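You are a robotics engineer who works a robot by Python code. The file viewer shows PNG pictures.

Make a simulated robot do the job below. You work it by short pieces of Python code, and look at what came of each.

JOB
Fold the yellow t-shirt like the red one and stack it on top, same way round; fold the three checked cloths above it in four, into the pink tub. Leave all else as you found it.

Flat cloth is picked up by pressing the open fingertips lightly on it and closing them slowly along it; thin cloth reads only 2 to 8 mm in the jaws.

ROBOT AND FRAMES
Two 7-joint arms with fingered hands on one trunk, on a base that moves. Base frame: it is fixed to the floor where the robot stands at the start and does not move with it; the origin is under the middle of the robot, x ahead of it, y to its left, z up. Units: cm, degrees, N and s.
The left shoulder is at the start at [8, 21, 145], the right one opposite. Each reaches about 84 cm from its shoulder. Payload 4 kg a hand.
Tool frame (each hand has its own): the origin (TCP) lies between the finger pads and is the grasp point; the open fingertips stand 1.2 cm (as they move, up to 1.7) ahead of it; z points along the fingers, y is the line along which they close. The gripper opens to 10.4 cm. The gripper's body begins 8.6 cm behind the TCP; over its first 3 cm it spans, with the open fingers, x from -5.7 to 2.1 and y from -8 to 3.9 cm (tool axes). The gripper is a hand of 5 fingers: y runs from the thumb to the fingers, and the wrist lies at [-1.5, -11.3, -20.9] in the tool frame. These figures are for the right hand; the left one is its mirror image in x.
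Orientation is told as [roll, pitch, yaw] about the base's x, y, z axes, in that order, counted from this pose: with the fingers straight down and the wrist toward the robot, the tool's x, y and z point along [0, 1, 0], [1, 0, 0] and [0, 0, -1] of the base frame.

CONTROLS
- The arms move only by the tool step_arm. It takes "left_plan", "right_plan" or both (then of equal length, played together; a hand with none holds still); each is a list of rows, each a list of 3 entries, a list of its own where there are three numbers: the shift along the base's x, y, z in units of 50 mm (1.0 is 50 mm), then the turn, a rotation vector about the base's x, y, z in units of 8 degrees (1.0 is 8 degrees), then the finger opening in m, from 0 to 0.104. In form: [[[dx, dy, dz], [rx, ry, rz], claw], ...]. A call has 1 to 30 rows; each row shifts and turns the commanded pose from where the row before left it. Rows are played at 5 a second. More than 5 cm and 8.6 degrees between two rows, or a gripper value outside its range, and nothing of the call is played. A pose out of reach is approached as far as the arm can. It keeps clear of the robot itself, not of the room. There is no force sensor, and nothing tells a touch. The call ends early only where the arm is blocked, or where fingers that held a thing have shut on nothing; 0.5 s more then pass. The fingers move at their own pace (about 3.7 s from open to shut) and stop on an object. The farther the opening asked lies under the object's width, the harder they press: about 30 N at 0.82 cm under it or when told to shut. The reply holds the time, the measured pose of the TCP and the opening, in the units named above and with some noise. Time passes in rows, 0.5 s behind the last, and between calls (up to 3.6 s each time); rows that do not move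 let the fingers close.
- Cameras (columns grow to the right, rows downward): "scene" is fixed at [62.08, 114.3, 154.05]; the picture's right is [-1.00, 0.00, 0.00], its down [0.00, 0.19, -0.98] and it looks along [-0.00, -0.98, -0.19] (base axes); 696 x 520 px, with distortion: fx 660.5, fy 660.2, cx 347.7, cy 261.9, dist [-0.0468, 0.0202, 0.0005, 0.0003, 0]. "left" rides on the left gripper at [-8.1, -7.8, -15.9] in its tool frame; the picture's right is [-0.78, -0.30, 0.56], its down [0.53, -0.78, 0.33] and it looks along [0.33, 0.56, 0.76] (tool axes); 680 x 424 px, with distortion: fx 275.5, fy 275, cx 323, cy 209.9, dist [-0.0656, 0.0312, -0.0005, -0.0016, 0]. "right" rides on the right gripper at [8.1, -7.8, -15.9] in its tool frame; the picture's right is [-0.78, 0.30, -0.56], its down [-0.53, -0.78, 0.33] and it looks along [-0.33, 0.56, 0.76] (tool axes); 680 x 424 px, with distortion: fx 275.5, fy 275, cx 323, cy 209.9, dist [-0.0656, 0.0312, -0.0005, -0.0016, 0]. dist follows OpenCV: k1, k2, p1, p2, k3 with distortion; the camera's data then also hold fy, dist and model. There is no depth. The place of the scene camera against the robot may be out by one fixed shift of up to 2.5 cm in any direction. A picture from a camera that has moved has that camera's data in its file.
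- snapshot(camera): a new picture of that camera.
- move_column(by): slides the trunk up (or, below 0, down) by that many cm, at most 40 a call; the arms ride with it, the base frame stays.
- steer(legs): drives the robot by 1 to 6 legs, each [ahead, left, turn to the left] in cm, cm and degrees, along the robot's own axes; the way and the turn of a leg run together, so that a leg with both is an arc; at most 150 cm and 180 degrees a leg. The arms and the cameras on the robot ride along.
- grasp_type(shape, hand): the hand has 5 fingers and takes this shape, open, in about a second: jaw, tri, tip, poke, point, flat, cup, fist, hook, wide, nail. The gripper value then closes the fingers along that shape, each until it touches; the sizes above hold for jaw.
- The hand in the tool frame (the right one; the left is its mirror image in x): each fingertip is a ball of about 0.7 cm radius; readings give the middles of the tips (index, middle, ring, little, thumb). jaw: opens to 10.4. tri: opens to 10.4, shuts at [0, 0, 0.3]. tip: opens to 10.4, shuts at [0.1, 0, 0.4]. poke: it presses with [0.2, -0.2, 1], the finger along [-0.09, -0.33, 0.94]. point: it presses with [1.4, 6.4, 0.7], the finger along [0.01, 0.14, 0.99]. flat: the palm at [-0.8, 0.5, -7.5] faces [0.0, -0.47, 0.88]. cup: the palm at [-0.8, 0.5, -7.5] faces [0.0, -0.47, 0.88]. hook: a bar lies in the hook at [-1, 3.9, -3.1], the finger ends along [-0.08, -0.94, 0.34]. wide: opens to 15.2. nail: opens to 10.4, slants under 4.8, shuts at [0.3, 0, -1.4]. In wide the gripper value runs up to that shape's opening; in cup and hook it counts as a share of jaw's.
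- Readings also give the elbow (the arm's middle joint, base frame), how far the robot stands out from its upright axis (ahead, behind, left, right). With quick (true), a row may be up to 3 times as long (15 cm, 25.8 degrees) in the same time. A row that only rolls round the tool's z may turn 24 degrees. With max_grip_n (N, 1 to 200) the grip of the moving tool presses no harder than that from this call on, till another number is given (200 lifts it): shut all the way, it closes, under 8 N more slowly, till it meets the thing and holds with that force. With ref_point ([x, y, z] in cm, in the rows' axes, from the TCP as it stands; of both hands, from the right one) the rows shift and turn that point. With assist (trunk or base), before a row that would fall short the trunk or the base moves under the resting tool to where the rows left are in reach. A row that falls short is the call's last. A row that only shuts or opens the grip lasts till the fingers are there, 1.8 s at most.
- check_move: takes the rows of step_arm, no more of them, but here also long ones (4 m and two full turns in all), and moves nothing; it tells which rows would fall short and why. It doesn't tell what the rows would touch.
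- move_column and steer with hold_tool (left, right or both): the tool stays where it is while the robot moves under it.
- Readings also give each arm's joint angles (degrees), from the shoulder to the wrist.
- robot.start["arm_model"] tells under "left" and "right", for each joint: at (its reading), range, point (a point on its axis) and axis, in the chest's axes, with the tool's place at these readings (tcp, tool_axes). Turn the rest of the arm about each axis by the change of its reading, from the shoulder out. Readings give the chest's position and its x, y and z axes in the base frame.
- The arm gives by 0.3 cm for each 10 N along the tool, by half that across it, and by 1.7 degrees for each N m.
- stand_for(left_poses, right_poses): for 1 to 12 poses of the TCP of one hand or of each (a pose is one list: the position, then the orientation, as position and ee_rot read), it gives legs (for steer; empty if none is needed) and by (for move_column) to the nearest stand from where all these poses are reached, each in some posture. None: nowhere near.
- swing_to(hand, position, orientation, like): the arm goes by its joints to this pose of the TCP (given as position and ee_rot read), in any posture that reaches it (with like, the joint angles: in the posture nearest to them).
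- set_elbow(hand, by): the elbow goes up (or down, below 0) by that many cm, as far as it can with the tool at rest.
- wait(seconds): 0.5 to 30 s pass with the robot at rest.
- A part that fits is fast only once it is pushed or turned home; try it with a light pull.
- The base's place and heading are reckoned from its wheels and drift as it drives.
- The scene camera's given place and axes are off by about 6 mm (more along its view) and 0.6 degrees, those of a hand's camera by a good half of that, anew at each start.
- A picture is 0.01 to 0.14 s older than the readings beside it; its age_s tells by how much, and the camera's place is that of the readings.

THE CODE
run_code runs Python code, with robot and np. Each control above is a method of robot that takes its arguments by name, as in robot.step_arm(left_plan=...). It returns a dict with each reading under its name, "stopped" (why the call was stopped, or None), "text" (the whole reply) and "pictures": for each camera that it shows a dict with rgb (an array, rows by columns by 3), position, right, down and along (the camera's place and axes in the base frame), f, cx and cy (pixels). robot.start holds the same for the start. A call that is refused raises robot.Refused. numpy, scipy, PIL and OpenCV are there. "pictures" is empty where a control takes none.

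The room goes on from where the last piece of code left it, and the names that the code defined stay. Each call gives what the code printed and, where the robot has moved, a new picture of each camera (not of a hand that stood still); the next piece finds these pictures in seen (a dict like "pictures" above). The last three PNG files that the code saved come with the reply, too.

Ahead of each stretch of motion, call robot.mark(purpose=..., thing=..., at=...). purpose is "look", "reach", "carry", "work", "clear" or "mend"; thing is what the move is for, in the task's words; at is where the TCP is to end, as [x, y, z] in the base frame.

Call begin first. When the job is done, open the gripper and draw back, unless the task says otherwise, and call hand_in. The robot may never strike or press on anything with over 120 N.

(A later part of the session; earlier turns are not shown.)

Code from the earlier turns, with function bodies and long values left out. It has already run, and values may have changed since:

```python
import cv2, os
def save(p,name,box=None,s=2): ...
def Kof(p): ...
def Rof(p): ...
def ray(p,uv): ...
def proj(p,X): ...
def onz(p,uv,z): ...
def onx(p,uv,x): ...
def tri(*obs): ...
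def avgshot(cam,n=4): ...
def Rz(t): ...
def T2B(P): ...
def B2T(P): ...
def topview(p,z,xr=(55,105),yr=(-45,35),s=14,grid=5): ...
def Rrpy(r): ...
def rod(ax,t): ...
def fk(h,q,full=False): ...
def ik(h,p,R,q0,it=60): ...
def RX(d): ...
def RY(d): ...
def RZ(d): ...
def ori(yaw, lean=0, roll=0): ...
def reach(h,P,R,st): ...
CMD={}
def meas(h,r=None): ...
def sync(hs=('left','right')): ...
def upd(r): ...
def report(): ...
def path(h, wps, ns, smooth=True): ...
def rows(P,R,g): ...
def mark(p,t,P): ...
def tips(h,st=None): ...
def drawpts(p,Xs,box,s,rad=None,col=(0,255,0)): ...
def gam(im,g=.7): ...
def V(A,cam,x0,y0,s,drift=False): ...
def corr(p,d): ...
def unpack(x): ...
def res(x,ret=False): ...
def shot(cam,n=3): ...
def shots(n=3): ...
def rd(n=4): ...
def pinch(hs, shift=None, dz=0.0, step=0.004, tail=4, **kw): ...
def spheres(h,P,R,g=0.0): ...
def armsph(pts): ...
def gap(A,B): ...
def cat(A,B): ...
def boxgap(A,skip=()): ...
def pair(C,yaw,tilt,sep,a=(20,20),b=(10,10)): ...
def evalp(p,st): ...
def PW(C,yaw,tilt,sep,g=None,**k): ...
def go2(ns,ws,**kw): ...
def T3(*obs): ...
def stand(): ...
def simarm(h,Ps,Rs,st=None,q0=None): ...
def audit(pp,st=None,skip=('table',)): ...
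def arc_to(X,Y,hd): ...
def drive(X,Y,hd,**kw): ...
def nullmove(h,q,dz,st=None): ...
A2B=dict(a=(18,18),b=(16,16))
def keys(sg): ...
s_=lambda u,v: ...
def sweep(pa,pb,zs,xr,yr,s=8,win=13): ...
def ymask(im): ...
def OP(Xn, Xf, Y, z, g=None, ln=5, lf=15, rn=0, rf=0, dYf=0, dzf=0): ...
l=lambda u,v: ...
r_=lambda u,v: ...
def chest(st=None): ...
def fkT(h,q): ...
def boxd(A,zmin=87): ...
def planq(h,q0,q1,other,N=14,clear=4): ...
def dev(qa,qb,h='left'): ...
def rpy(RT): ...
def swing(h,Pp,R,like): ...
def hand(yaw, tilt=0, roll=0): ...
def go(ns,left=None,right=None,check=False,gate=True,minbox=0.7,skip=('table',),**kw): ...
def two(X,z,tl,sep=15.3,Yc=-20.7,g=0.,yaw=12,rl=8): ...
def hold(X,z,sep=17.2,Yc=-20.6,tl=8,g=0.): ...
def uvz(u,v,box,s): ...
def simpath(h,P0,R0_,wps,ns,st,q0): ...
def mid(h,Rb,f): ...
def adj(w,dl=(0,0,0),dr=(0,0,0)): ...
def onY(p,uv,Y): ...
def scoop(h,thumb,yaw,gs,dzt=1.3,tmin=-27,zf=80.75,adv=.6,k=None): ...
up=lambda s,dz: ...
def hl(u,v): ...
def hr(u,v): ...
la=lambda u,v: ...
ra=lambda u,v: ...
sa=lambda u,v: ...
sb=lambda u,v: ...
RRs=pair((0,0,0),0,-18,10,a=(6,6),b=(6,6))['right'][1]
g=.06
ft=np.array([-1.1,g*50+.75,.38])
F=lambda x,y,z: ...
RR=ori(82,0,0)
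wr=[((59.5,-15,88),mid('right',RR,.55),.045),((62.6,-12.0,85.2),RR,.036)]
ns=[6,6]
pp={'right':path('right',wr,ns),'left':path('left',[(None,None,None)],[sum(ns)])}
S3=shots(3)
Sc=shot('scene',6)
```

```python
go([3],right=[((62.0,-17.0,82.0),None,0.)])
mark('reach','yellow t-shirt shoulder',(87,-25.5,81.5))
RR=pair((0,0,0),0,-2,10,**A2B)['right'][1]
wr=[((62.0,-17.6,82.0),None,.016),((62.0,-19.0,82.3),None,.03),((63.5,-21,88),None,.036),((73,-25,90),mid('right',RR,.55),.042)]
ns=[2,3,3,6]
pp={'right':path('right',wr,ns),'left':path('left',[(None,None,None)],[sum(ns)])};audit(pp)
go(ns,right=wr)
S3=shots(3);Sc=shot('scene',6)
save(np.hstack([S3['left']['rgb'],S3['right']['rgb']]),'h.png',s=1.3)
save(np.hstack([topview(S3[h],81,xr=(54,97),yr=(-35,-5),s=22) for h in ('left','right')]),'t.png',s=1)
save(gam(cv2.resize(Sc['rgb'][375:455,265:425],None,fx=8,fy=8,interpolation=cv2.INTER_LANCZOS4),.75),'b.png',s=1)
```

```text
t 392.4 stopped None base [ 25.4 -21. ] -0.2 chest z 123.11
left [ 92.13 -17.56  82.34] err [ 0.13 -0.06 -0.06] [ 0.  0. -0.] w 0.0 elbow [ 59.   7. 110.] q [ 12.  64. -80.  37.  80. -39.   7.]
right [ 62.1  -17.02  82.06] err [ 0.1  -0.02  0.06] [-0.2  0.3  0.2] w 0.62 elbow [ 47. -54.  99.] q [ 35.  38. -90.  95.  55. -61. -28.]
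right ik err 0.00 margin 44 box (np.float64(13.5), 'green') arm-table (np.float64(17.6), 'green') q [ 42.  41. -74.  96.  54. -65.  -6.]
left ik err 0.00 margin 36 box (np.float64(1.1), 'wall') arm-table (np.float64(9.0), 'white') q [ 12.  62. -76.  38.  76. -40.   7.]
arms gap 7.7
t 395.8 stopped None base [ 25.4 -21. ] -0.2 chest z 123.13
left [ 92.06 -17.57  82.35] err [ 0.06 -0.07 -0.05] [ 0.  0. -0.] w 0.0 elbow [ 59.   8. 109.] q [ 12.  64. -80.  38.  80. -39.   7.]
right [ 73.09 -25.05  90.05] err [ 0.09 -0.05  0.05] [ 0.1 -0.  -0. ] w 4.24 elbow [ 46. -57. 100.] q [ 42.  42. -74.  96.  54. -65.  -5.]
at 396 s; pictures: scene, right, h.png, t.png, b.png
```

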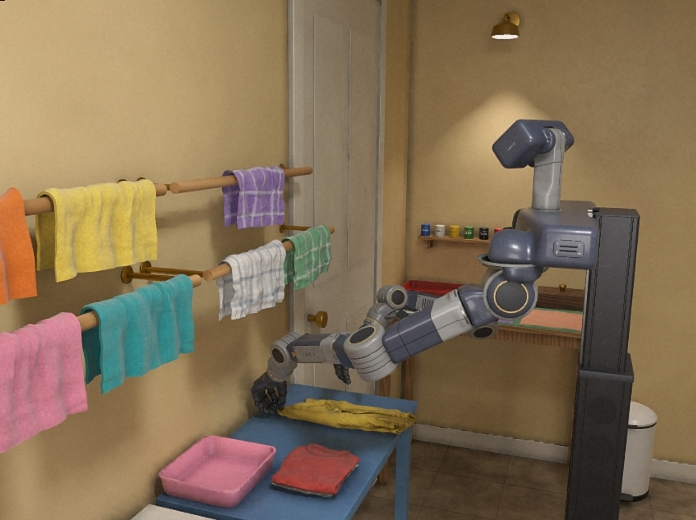

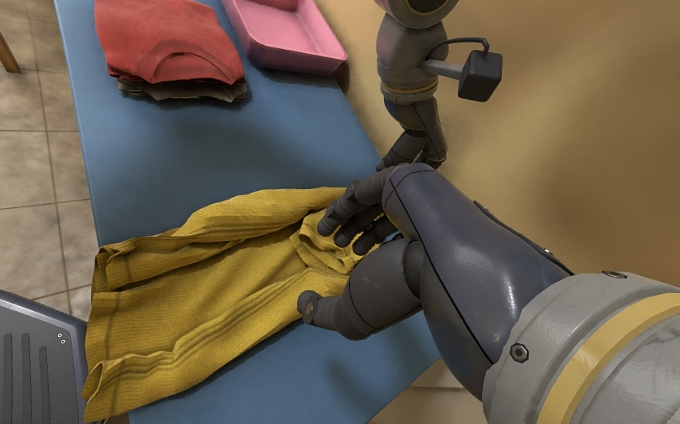

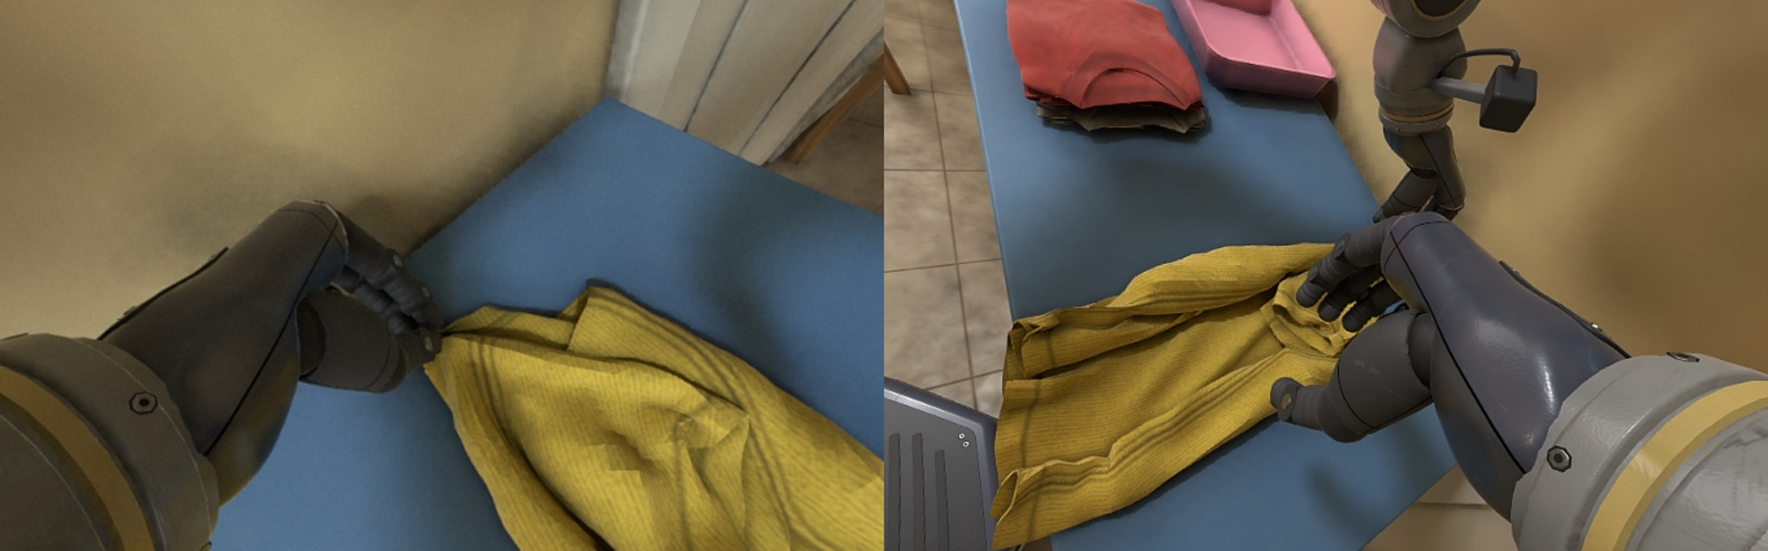

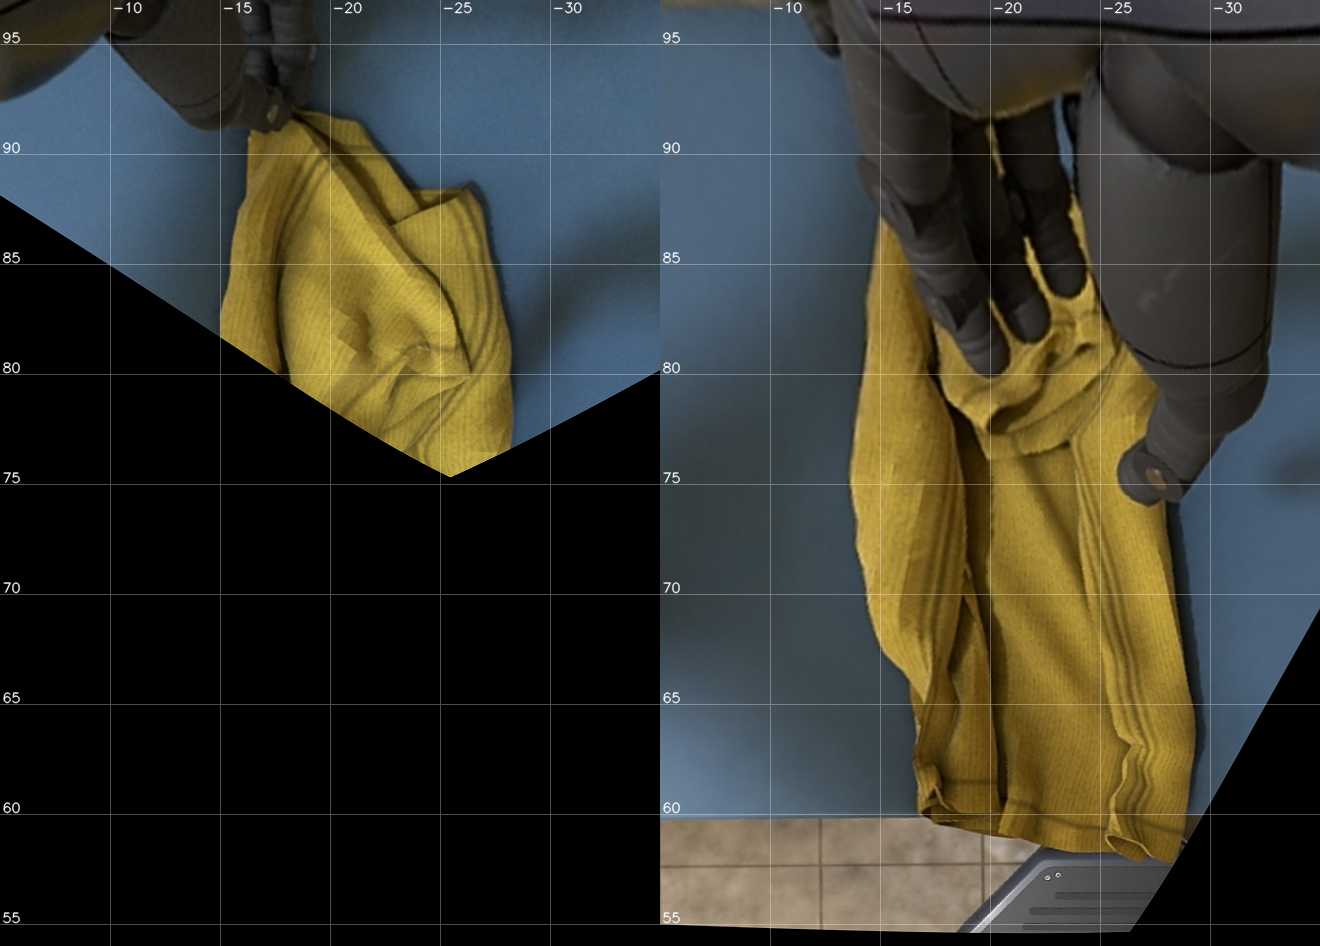

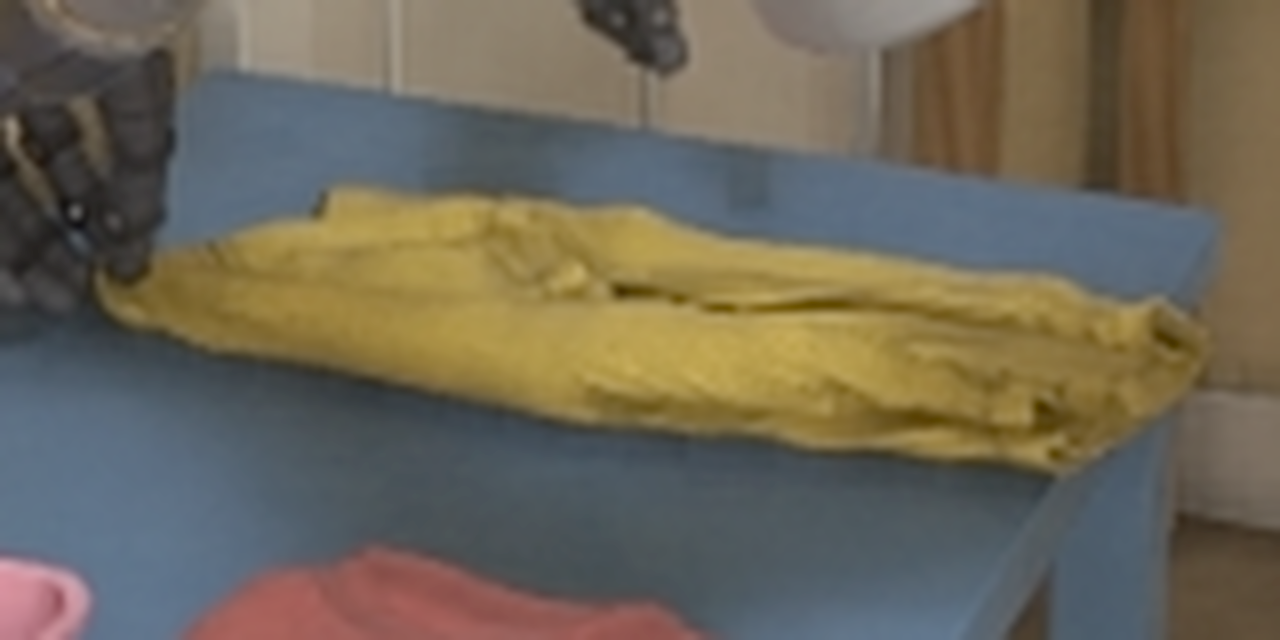

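```python
RR=pair((0,0,0),0,-5,10,a=(14,14),b=(12,12))['right'][1]
wr=[((82,-26,88.5),mid('right',RR,.7),.042),((87.3,-25.6,85),RR,.04)]
ns=[4,4]
pp={'right':path('right',wr,ns),'left':path('left',[(None,None,None)],[sum(ns)])};audit(pp)
print(evalp({'left':CMD['left'],'right':(np.array([87.3,-25.6,81.4]),RR)},stand()))
```

```text
right ik err 0.00 margin 50 box (np.float64(6.3), 'wall') arm-table (np.float64(10.6), 'green') q [ 20.  50. -63.  63.  42. -54.  24.]
left ik err 0.00 margin 36 box (np.float64(1.1), 'wall') arm-table (np.float64(9.0), 'white') q [ 12.  62. -77.  38.  77. -40.   7.]
arms gap 2.3
(36, 56, np.float64(2.1), (np.float64(1.1), 'wall'))
at 396 s; pictures: none, as the robot has not moved
```

```python
RR=pair((0,0,0),0,-4,10,a=(16,16),b=(14,14))['right'][1]
wr=[((82,-26.5,88.5),mid('right',RR,.7),.042),((87.3,-25.4,84.6),RR,.04)]
pp={'right':path('right',wr,ns),'left':path('left',[(None,None,None)],[sum(ns)])};audit(pp)
go(ns,right=wr)
S3=shots(3)
save(np.hstack([S3['left']['rgb'][100:424,280:630],S3['right']['rgb'][60:384,100:450]]),'h.png',s=2.5)
save(np.hstack([topview(S3[h],81,xr=(75,97),yr=(-33,-12),s=36) for h in ('left','right')]),'t.png',s=1)
print(B2T(tips('right')).round(1))
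```

```text
right ik err 0.00 margin 50 box (np.float64(6.2), 'wall') arm-table (np.float64(11.6), 'green') q [ 21.  49. -63.  63.  44. -51.  20.]
left ik err 0.00 margin 36 box (np.float64(1.1), 'wall') arm-table (np.float64(9.0), 'white') q [ 12.  62. -77.  38.  77. -40.   7.]
arms gap 3.1
t 398.0 stopped None base [ 25.4 -21. ] -0.2 chest z 123.08
left [ 92.07 -17.56  82.34] err [ 0.07 -0.06 -0.06] [ 0.  0. -0.] w 0.0 elbow [ 59.   8. 109.] q [ 12.  64. -80.  38.  79. -39.   8.]
right [ 87.39 -25.47  84.65] err [ 0.09 -0.07  0.05] [0.2 0.  0.2] w 4.11 elbow [ 53. -52. 103.] q [ 21.  50. -63.  63.  45. -51.  20.]
[[ 89.8 -24.1  84.4]
 [ 90.3 -25.6  84. ]
 [ 90.8 -27.4  83.9]
 [ 91.5 -28.8  84.7]
 [ 84.7 -26.1  84.4]]
at 398 s; pictures: scene, right, h.png, t.png
```

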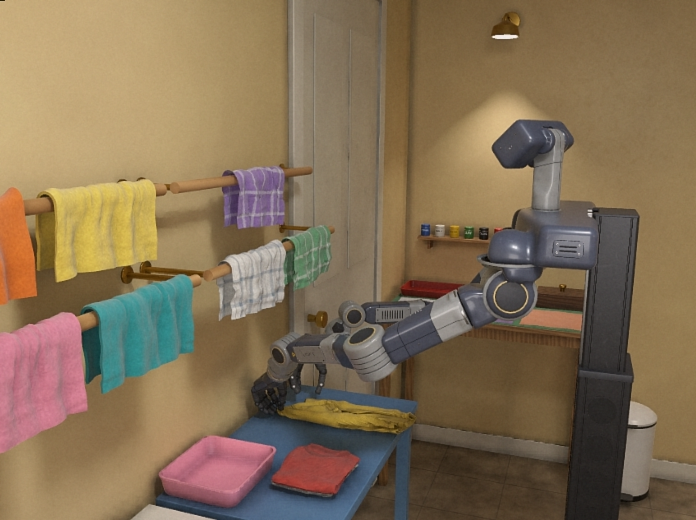

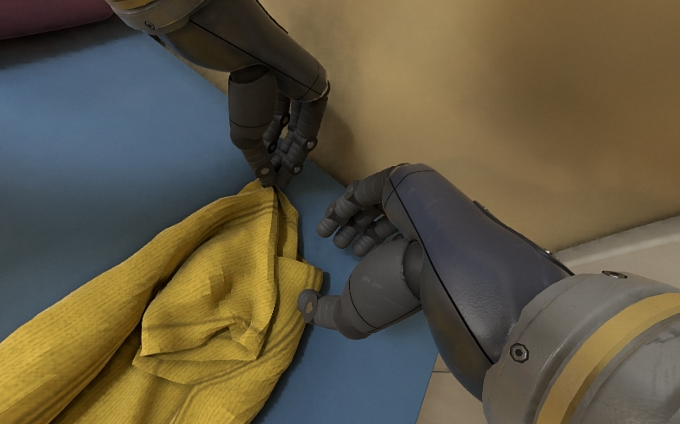

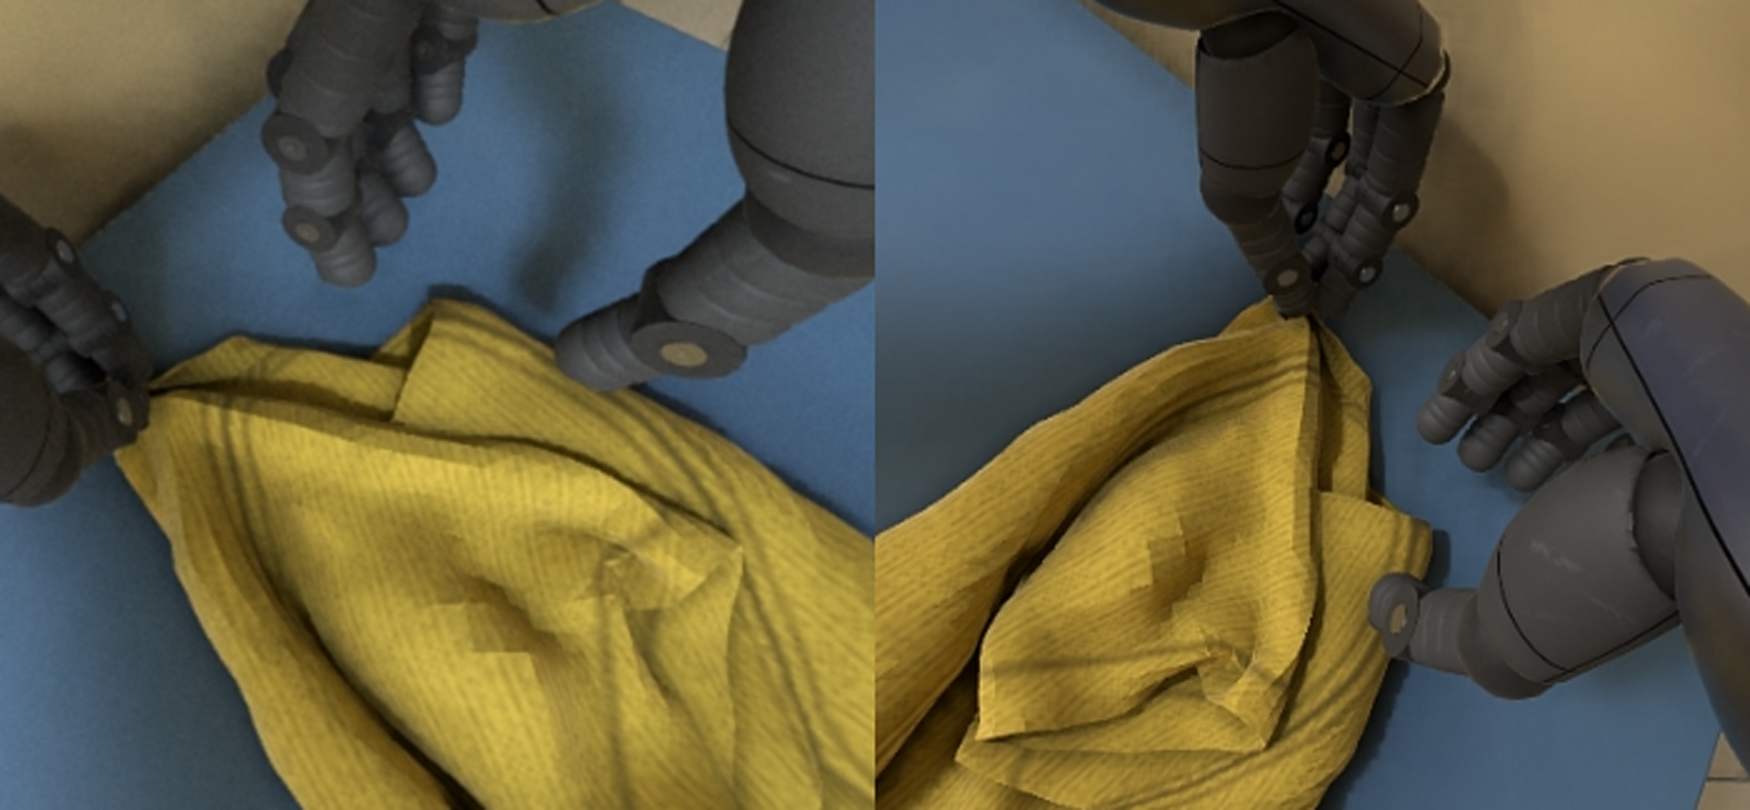

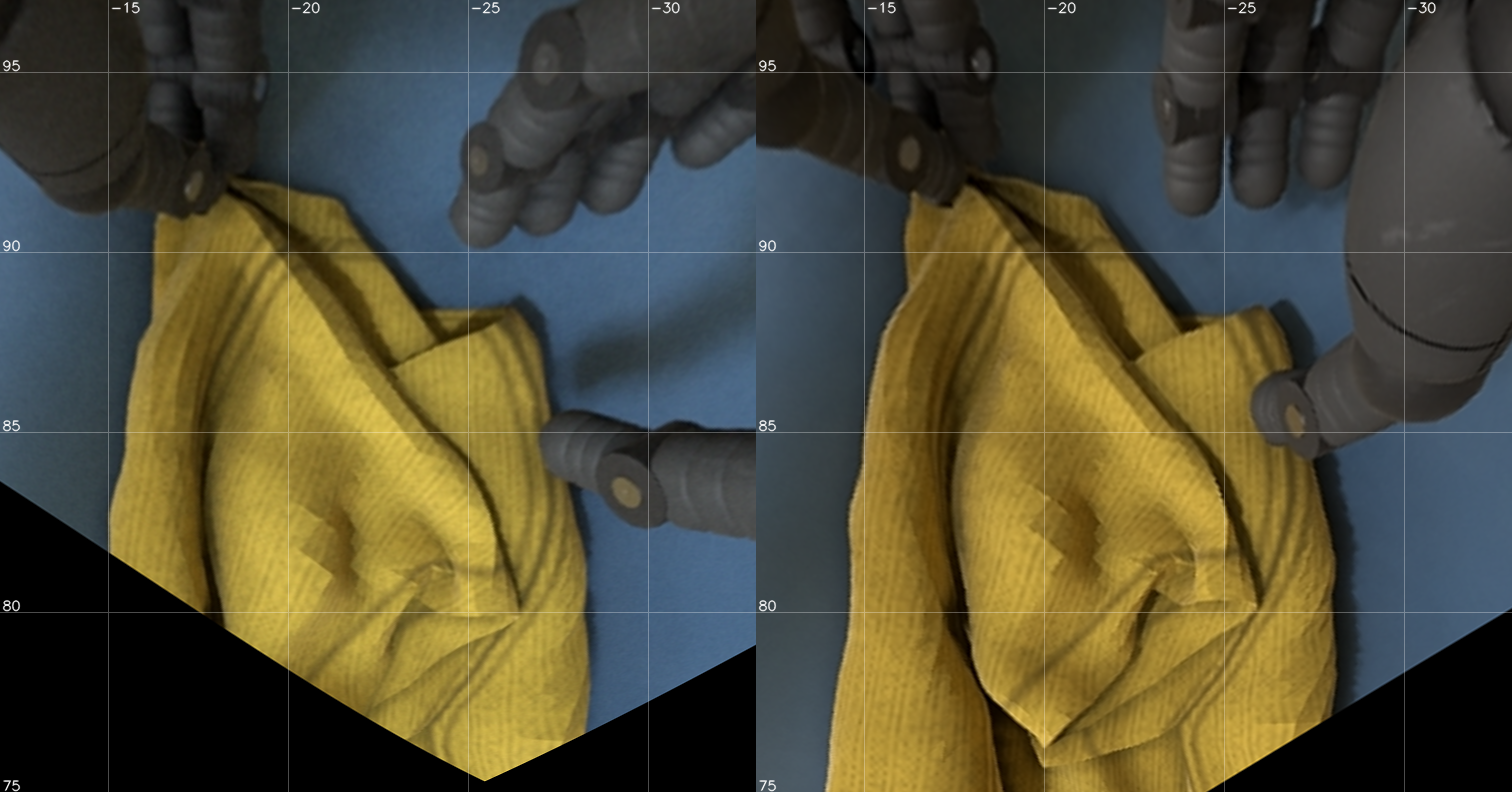

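```python
go([3],right=[((87.2,-24.95,81.25),None,None)])
pinch(['right'],shift={'right':(-.1,0,0)},max_grip_n=14)
S3=shots(2)
save(np.hstack([S3['left']['rgb'][100:424,280:630],S3['right']['rgb'][60:384,100:450]]),'h.png',s=2.5)
```

```text
t 399.1 stopped None base [ 25.4 -21. ] -0.2 chest z 123.1
left [ 92.03 -17.56  82.37] err [ 0.03 -0.06 -0.03] [ 0.  -0.1 -0. ] w 0.0 elbow [ 59.   8. 109.] q [ 12.  64. -80.  38.  80. -39.   7.]
right [ 87.36 -25.03  81.56] err [ 0.16 -0.08  0.31] [ 0.3 -0.1  0.3] w 4.13 elbow [ 53. -51. 102.] q [ 20.  48. -63.  58.  45. -46.  18.]
t 402.2 stopped None base [ 25.4 -21. ] -0.2 chest z 123.08
left [ 92.07 -17.55  82.33] err [ 0.07 -0.05 -0.07] [ 0.  0. -0.] w 0.0 elbow [ 59.   8. 109.] q [ 12.  64. -80.  38.  80. -39.   8.]
right [ 87.42 -24.88  81.53] err [0.32 0.07 0.28] [ 0.2 -0.5  0.4] w 1.01 elbow [ 53. -51. 102.] q [ 20.  47. -63.  59.  44. -46.  18.]
{'right': [[0.64, 0.95, 0.4], [-1.01, 1.17, 0.43], [-2.76, 0.96, 0.02], [-4.22, 1.0, -1.27], [0.22, -0.54, -0.07]]}
at 402 s; pictures: scene, right, h.png
```

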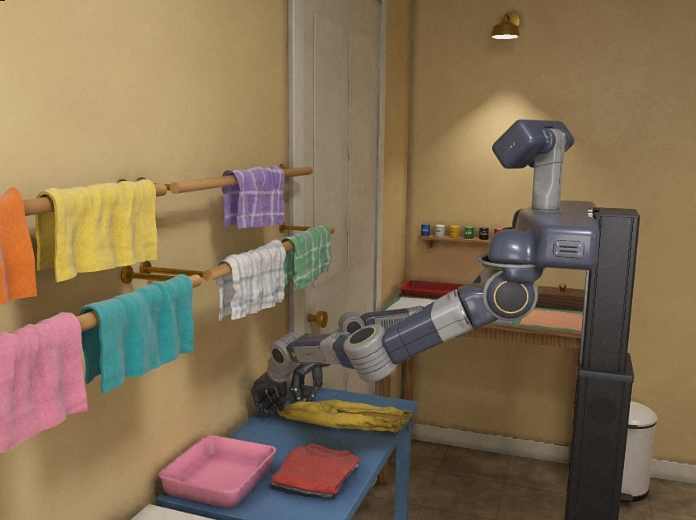

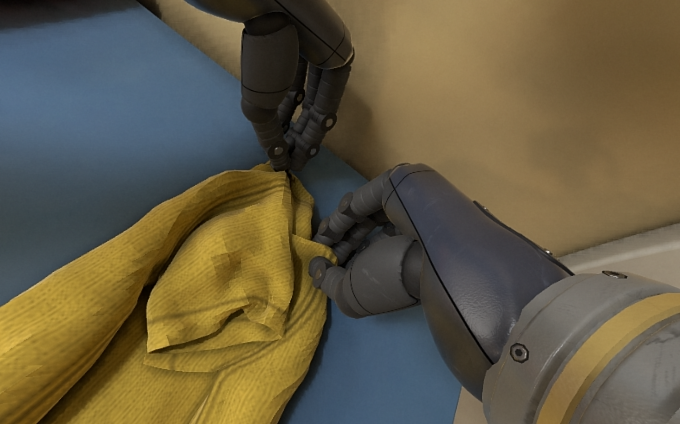

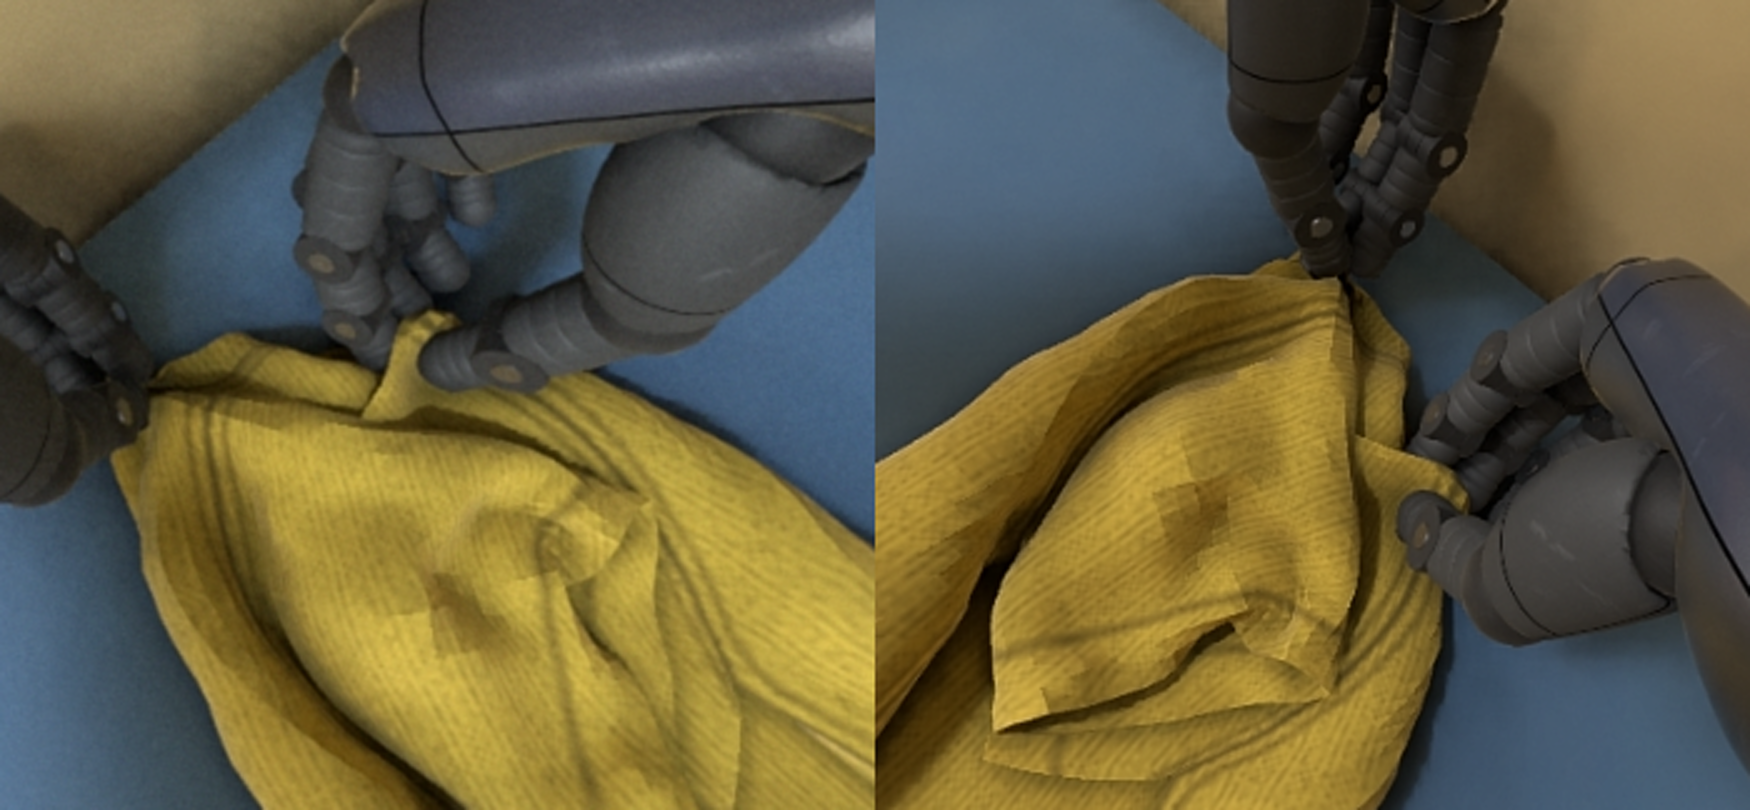

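```python
mark('mend','yellow t-shirt collar',(90.5,-28.5,85))
RR=pair((0,0,0),0,-6,10,**A2B)['right'][1]
wl=[((91.8,-17.2,84),None,0.),((91.8,-16.6,85.3),None,0.)]
wr=[((88,-25.8,84),mid('right',RR,.5),0.),((90.0,-28.4,85.3),RR,0.)]
try: go([3,4],left=wl,right=wr)
except RuntimeError as e: print(e);sync()
S3=shots(3);Sc=shot('scene',6)
save(np.hstack([S3['left']['rgb'][100:424,280:630],S3['right']['rgb'][100:424,60:410]]),'h.png',s=2.5)
save(gam(cv2.resize(Sc['rgb'][375:455,265:425],None,fx=8,fy=8,interpolation=cv2.INTER_LANCZOS4),.75),'b.png',s=1)
```

```text
t 404.1 stopped None base [ 25.4 -21. ] -0.2 chest z 123.19
left [ 91.87 -16.65  85.23] err [ 0.07 -0.05 -0.07] [ 0.  0. -0.] w 0.0 elbow [ 59.  10. 111.] q [ 16.  66. -82.  44.  79. -41.  12.]
right [ 90.13 -28.47  85.33] err [ 0.13 -0.07  0.03] [ 0.3 -0.1 -0.2] w 0.6 elbow [ 54. -52. 105.] q [ 21.  54. -60.  54.  57. -50.   7.]
at 404 s; pictures: scene, right, left, h.png, b.png
```

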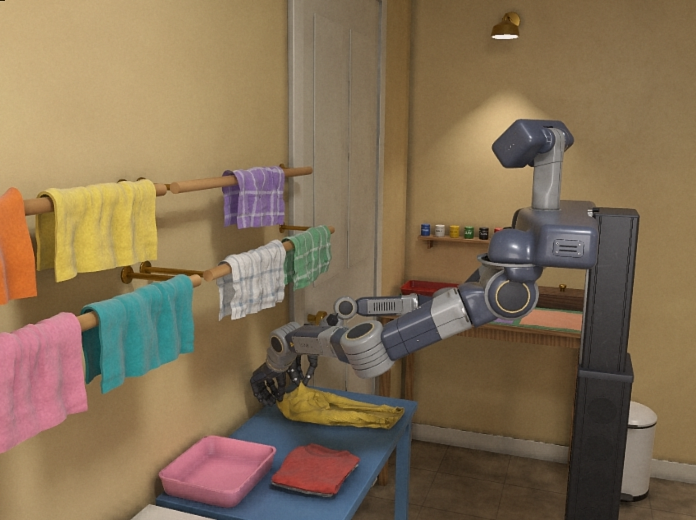

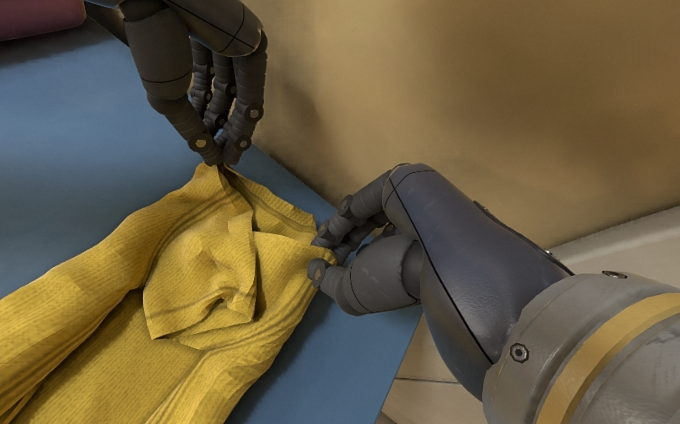

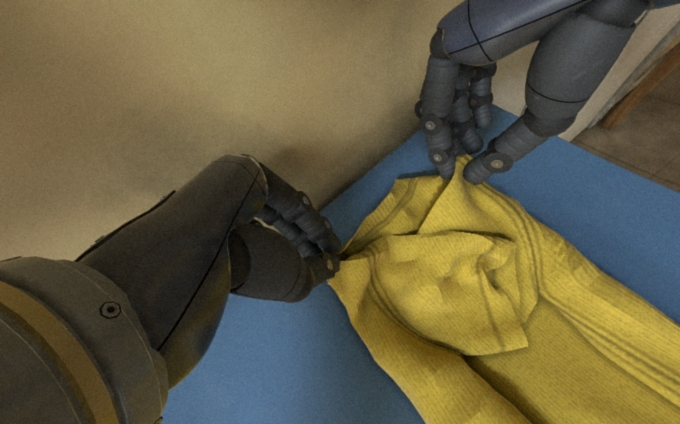

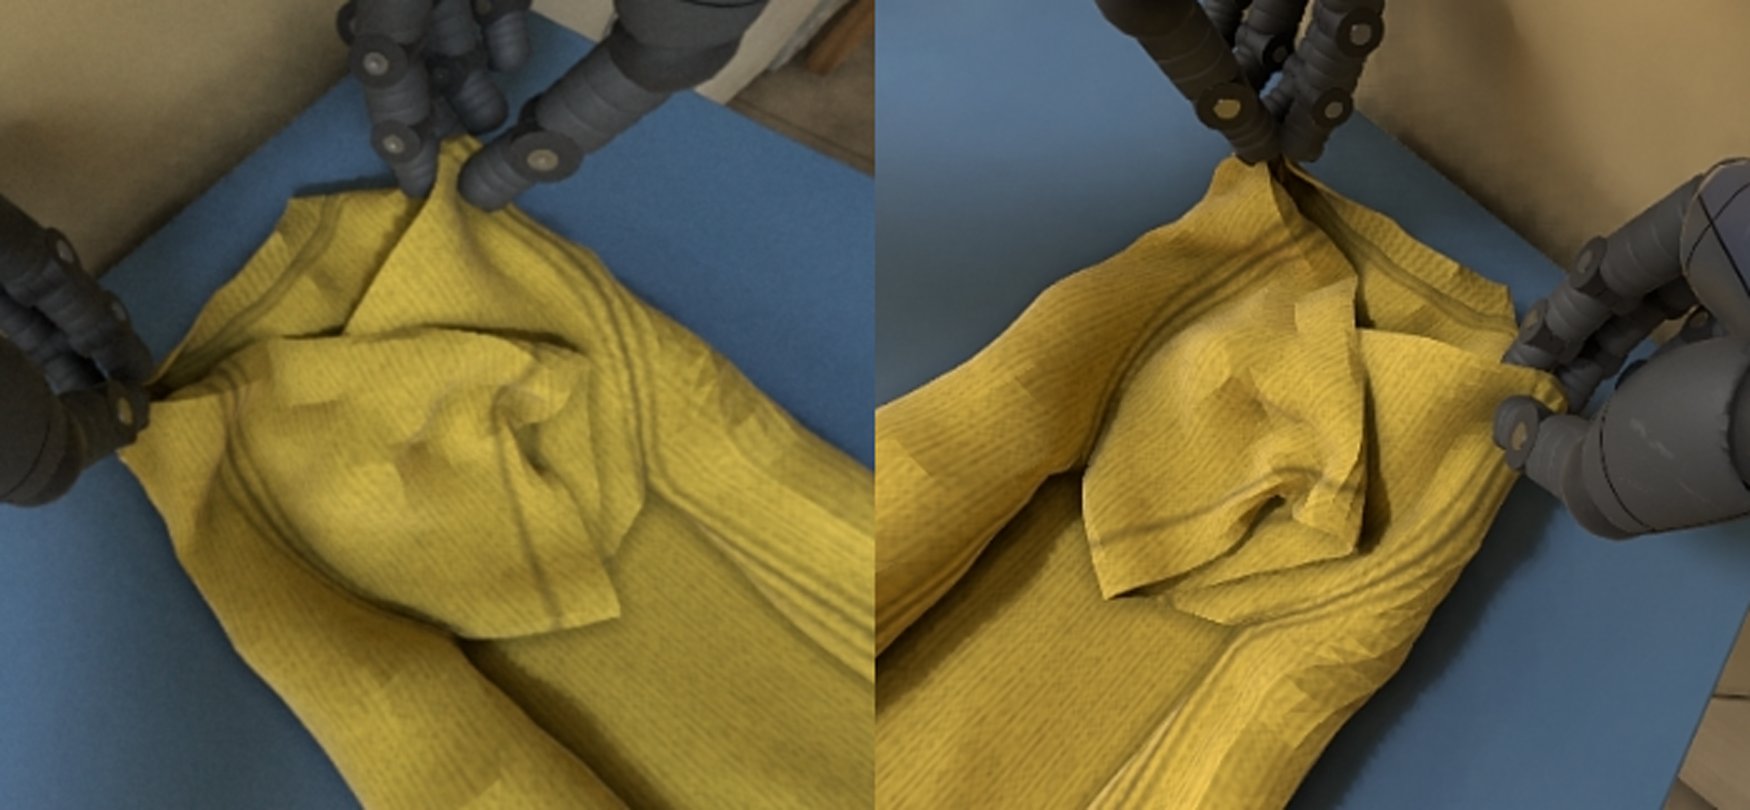

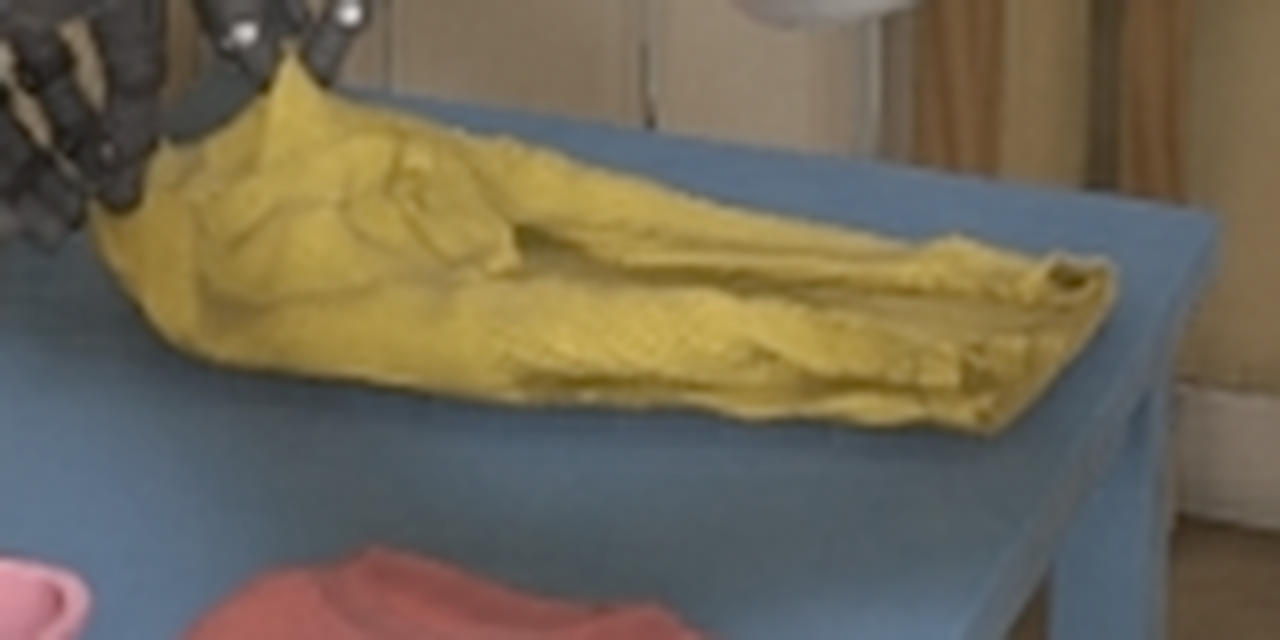

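```python
mark('mend','yellow t-shirt shoulder',(90.8,-17,81.3))
RL=pair((0,0,0),0,-4,10,a=(16,16),b=(14,14))['left'][1]
wl=[((91.9,-16.7,81.9),None,0.),((91.9,-16.7,82.0),None,.016),((91.7,-16.8,83.0),mid('left',RL,.5),.03),((91.0,-16.9,84.3),RL,.04)]
wr=[((90.3,-28.4,82.6),None,0.)]+[(None,None,0.)]*3
pp={'left':path('left',wl,[3,2,2,2]),'right':path('right',wr,[3,2,2,2])};audit(pp)
go([3,2,2,2],left=wl,right=wr)
S3=shots(3)
save(np.hstack([S3['left']['rgb'][100:424,280:630],S3['right']['rgb'][100:424,60:410]]),'h.png',s=2.5)
save(np.hstack([topview(S3[h],81,xr=(75,97),yr=(-33,-12),s=36) for h in ('left','right')]),'t.png',s=1)
print(B2T(tips('left')).round(1))
```

```text
left ik err 0.00 margin 36 box (np.float64(1.2), 'wall') arm-table (np.float64(6.6), 'white') q [ 19.  63. -84.  50.  66. -39.  22.]
right ik err 0.00 margin 46 box (np.float64(3.0), 'wall') arm-table (np.float64(11.7), 'green') q [ 19.  52. -60.  48.  59. -47.   3.]
arms gap 4.2
t 407.8 stopped None base [ 25.4 -21. ] -0.2 chest z 123.12
left [ 91.07 -16.98  84.22] err [ 0.07 -0.08 -0.08] [ 0.2  0.1 -0.1] w 4.03 elbow [ 58.  11. 111.] q [ 18.  66. -88.  50.  69. -37.  24.]
right [ 90.38 -28.43  82.67] err [ 0.08 -0.03  0.07] [0.3 0.  0.2] w 0.6 elbow [ 54. -51. 104.] q [ 19.  52. -59.  49.  59. -47.   3.]
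[[ 93.5 -18.3  83.9]
 [ 93.9 -16.8  83.5]
 [ 94.5 -15.2  83.5]
 [ 95.2 -13.5  84.4]
 [ 88.3 -16.2  84. ]]
at 408 s; pictures: scene, right, left, h.png, t.png
```

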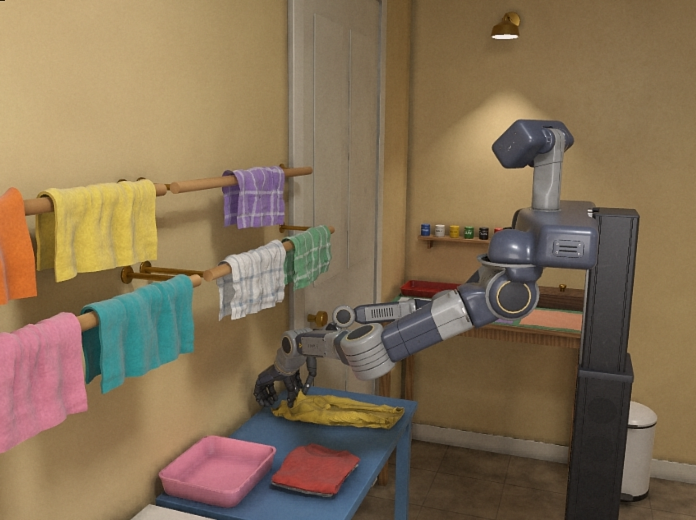

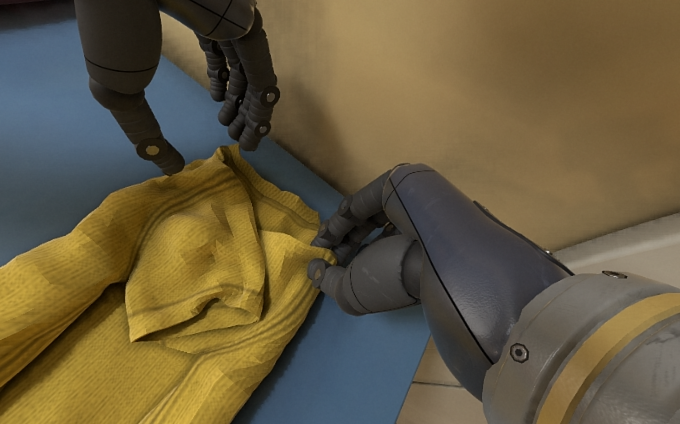

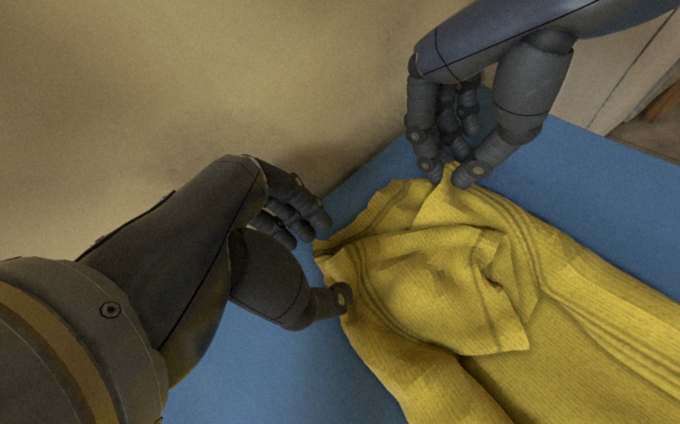

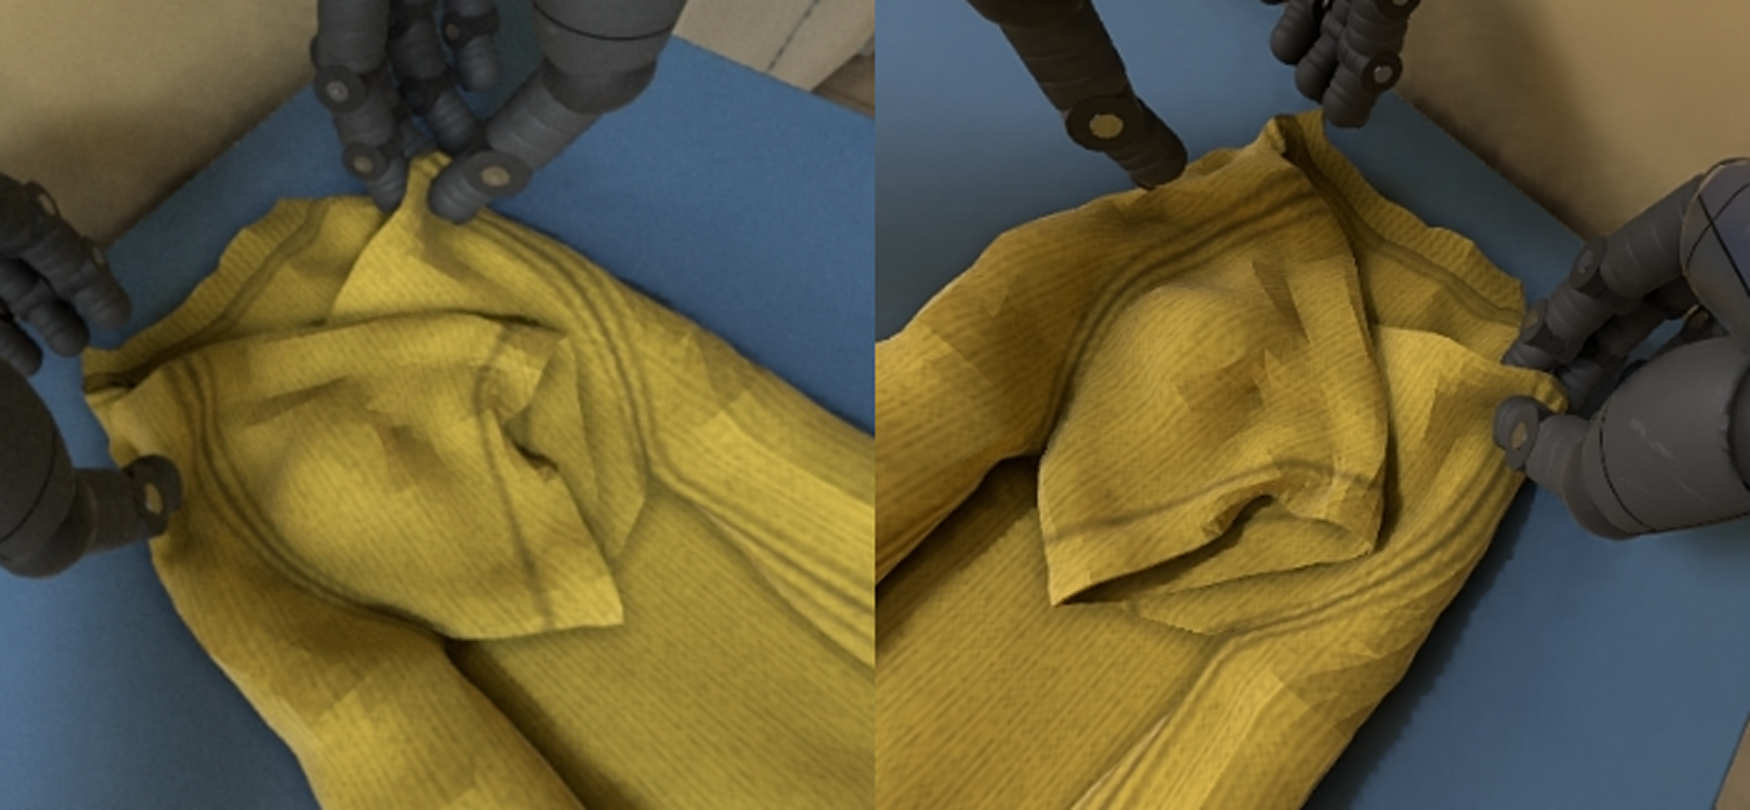

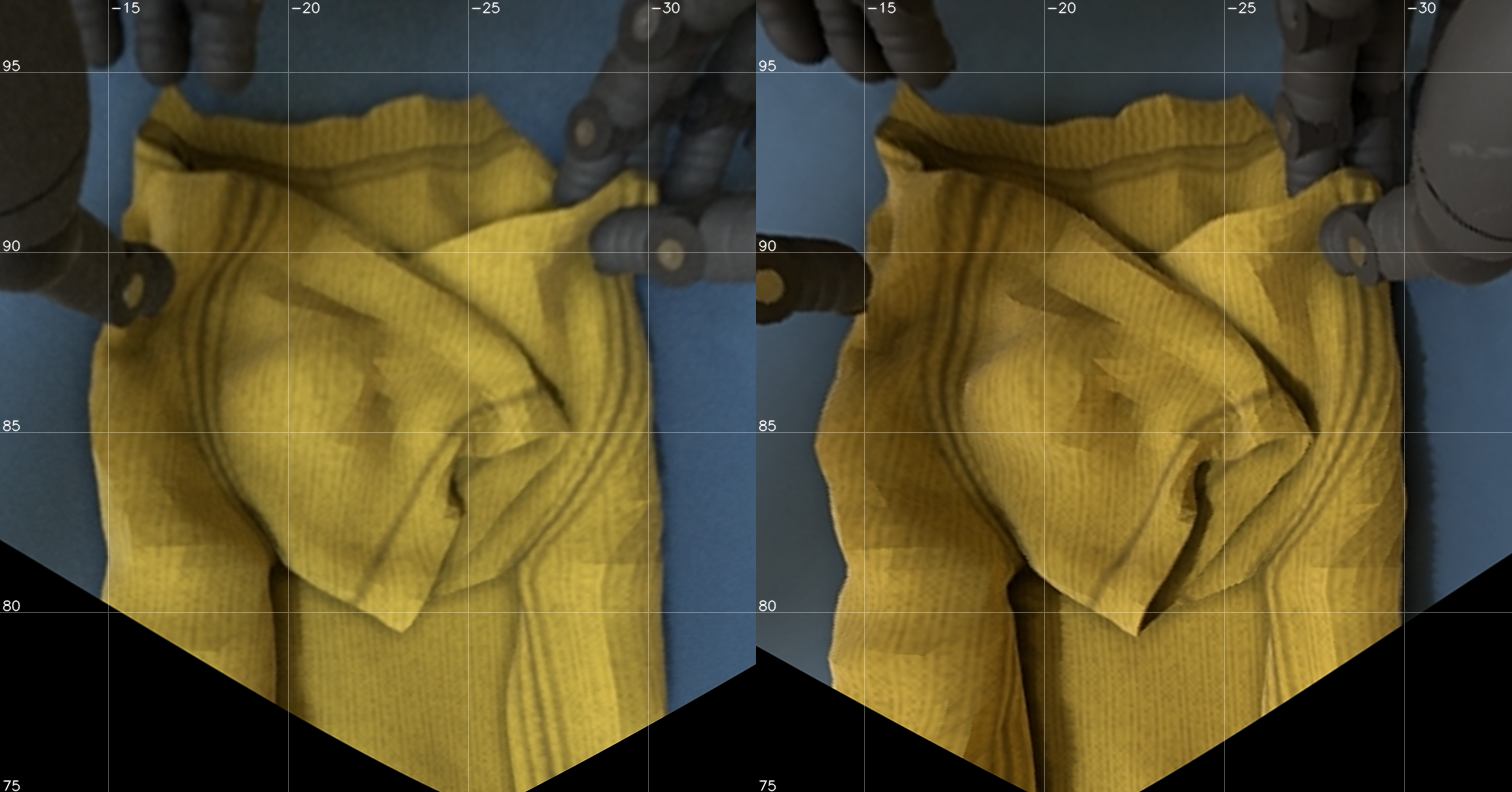

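```python
go([3],left=[((91.3,-17.4,81.35),None,None)])
pinch(['left'],shift={'left':(.1,0,0)},max_grip_n=14)
S3=shots(2)
save(np.hstack([S3['left']['rgb'][100:424,280:630],S3['right']['rgb'][100:424,60:410]]),'h.png',s=2.5)
Sc=shot('scene',6)
print('hem',[B2T(onz(Sc,uv,80.2)).round(1) for uv in [(388.5,429),(404,410.5)]])
save(gam(cv2.resize(Sc['rgb'][375:455,265:425],None,fx=8,fy=8,interpolation=cv2.INTER_LANCZOS4),.75),'b.png',s=1)
```

```text
t 408.9 stopped None base [ 25.4 -21. ] -0.2 chest z 123.14
left [ 91.46 -17.39  81.56] err [0.16 0.01 0.21] [ 0.2 -0.2  0. ] w 4.06 elbow [ 58.   9. 109.] q [ 15.  63. -86.  44.  70. -34.  20.]
right [ 90.26 -28.42  82.7 ] err [-0.04 -0.02  0.1 ] [0.2 0.  0.2] w 0.6 elbow [ 54. -51. 104.] q [ 19.  52. -59.  49.  59. -47.   3.]
t 411.6 stopped None base [ 25.4 -21. ] -0.2 chest z 123.13
left [ 91.62 -17.47  81.54] err [ 0.22 -0.07  0.19] [ 0.2 -0.3 -0.1] w 0.94 elbow [ 58.   9. 109.] q [ 15.  63. -86.  44.  70. -34.  19.]
right [ 90.34 -28.45  82.67] err [ 0.04 -0.05  0.07] [0.3 0.  0.2] w 0.6 elbow [ 54. -51. 104.] q [ 19.  52. -59.  49.  59. -47.   3.]
{'left': [[-0.56, 1.11, 0.25], [1.03, 1.02, 0.3], [2.64, 0.84, 0.03], [4.32, 0.84, -1.25], [-0.22, -0.47, -0.05]]}
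hem [array([ 63.1, -19.1,  80.2]), array([ 62.4, -31.4,  80.2])]
at 412 s; pictures: scene, left, h.png, b.png
```

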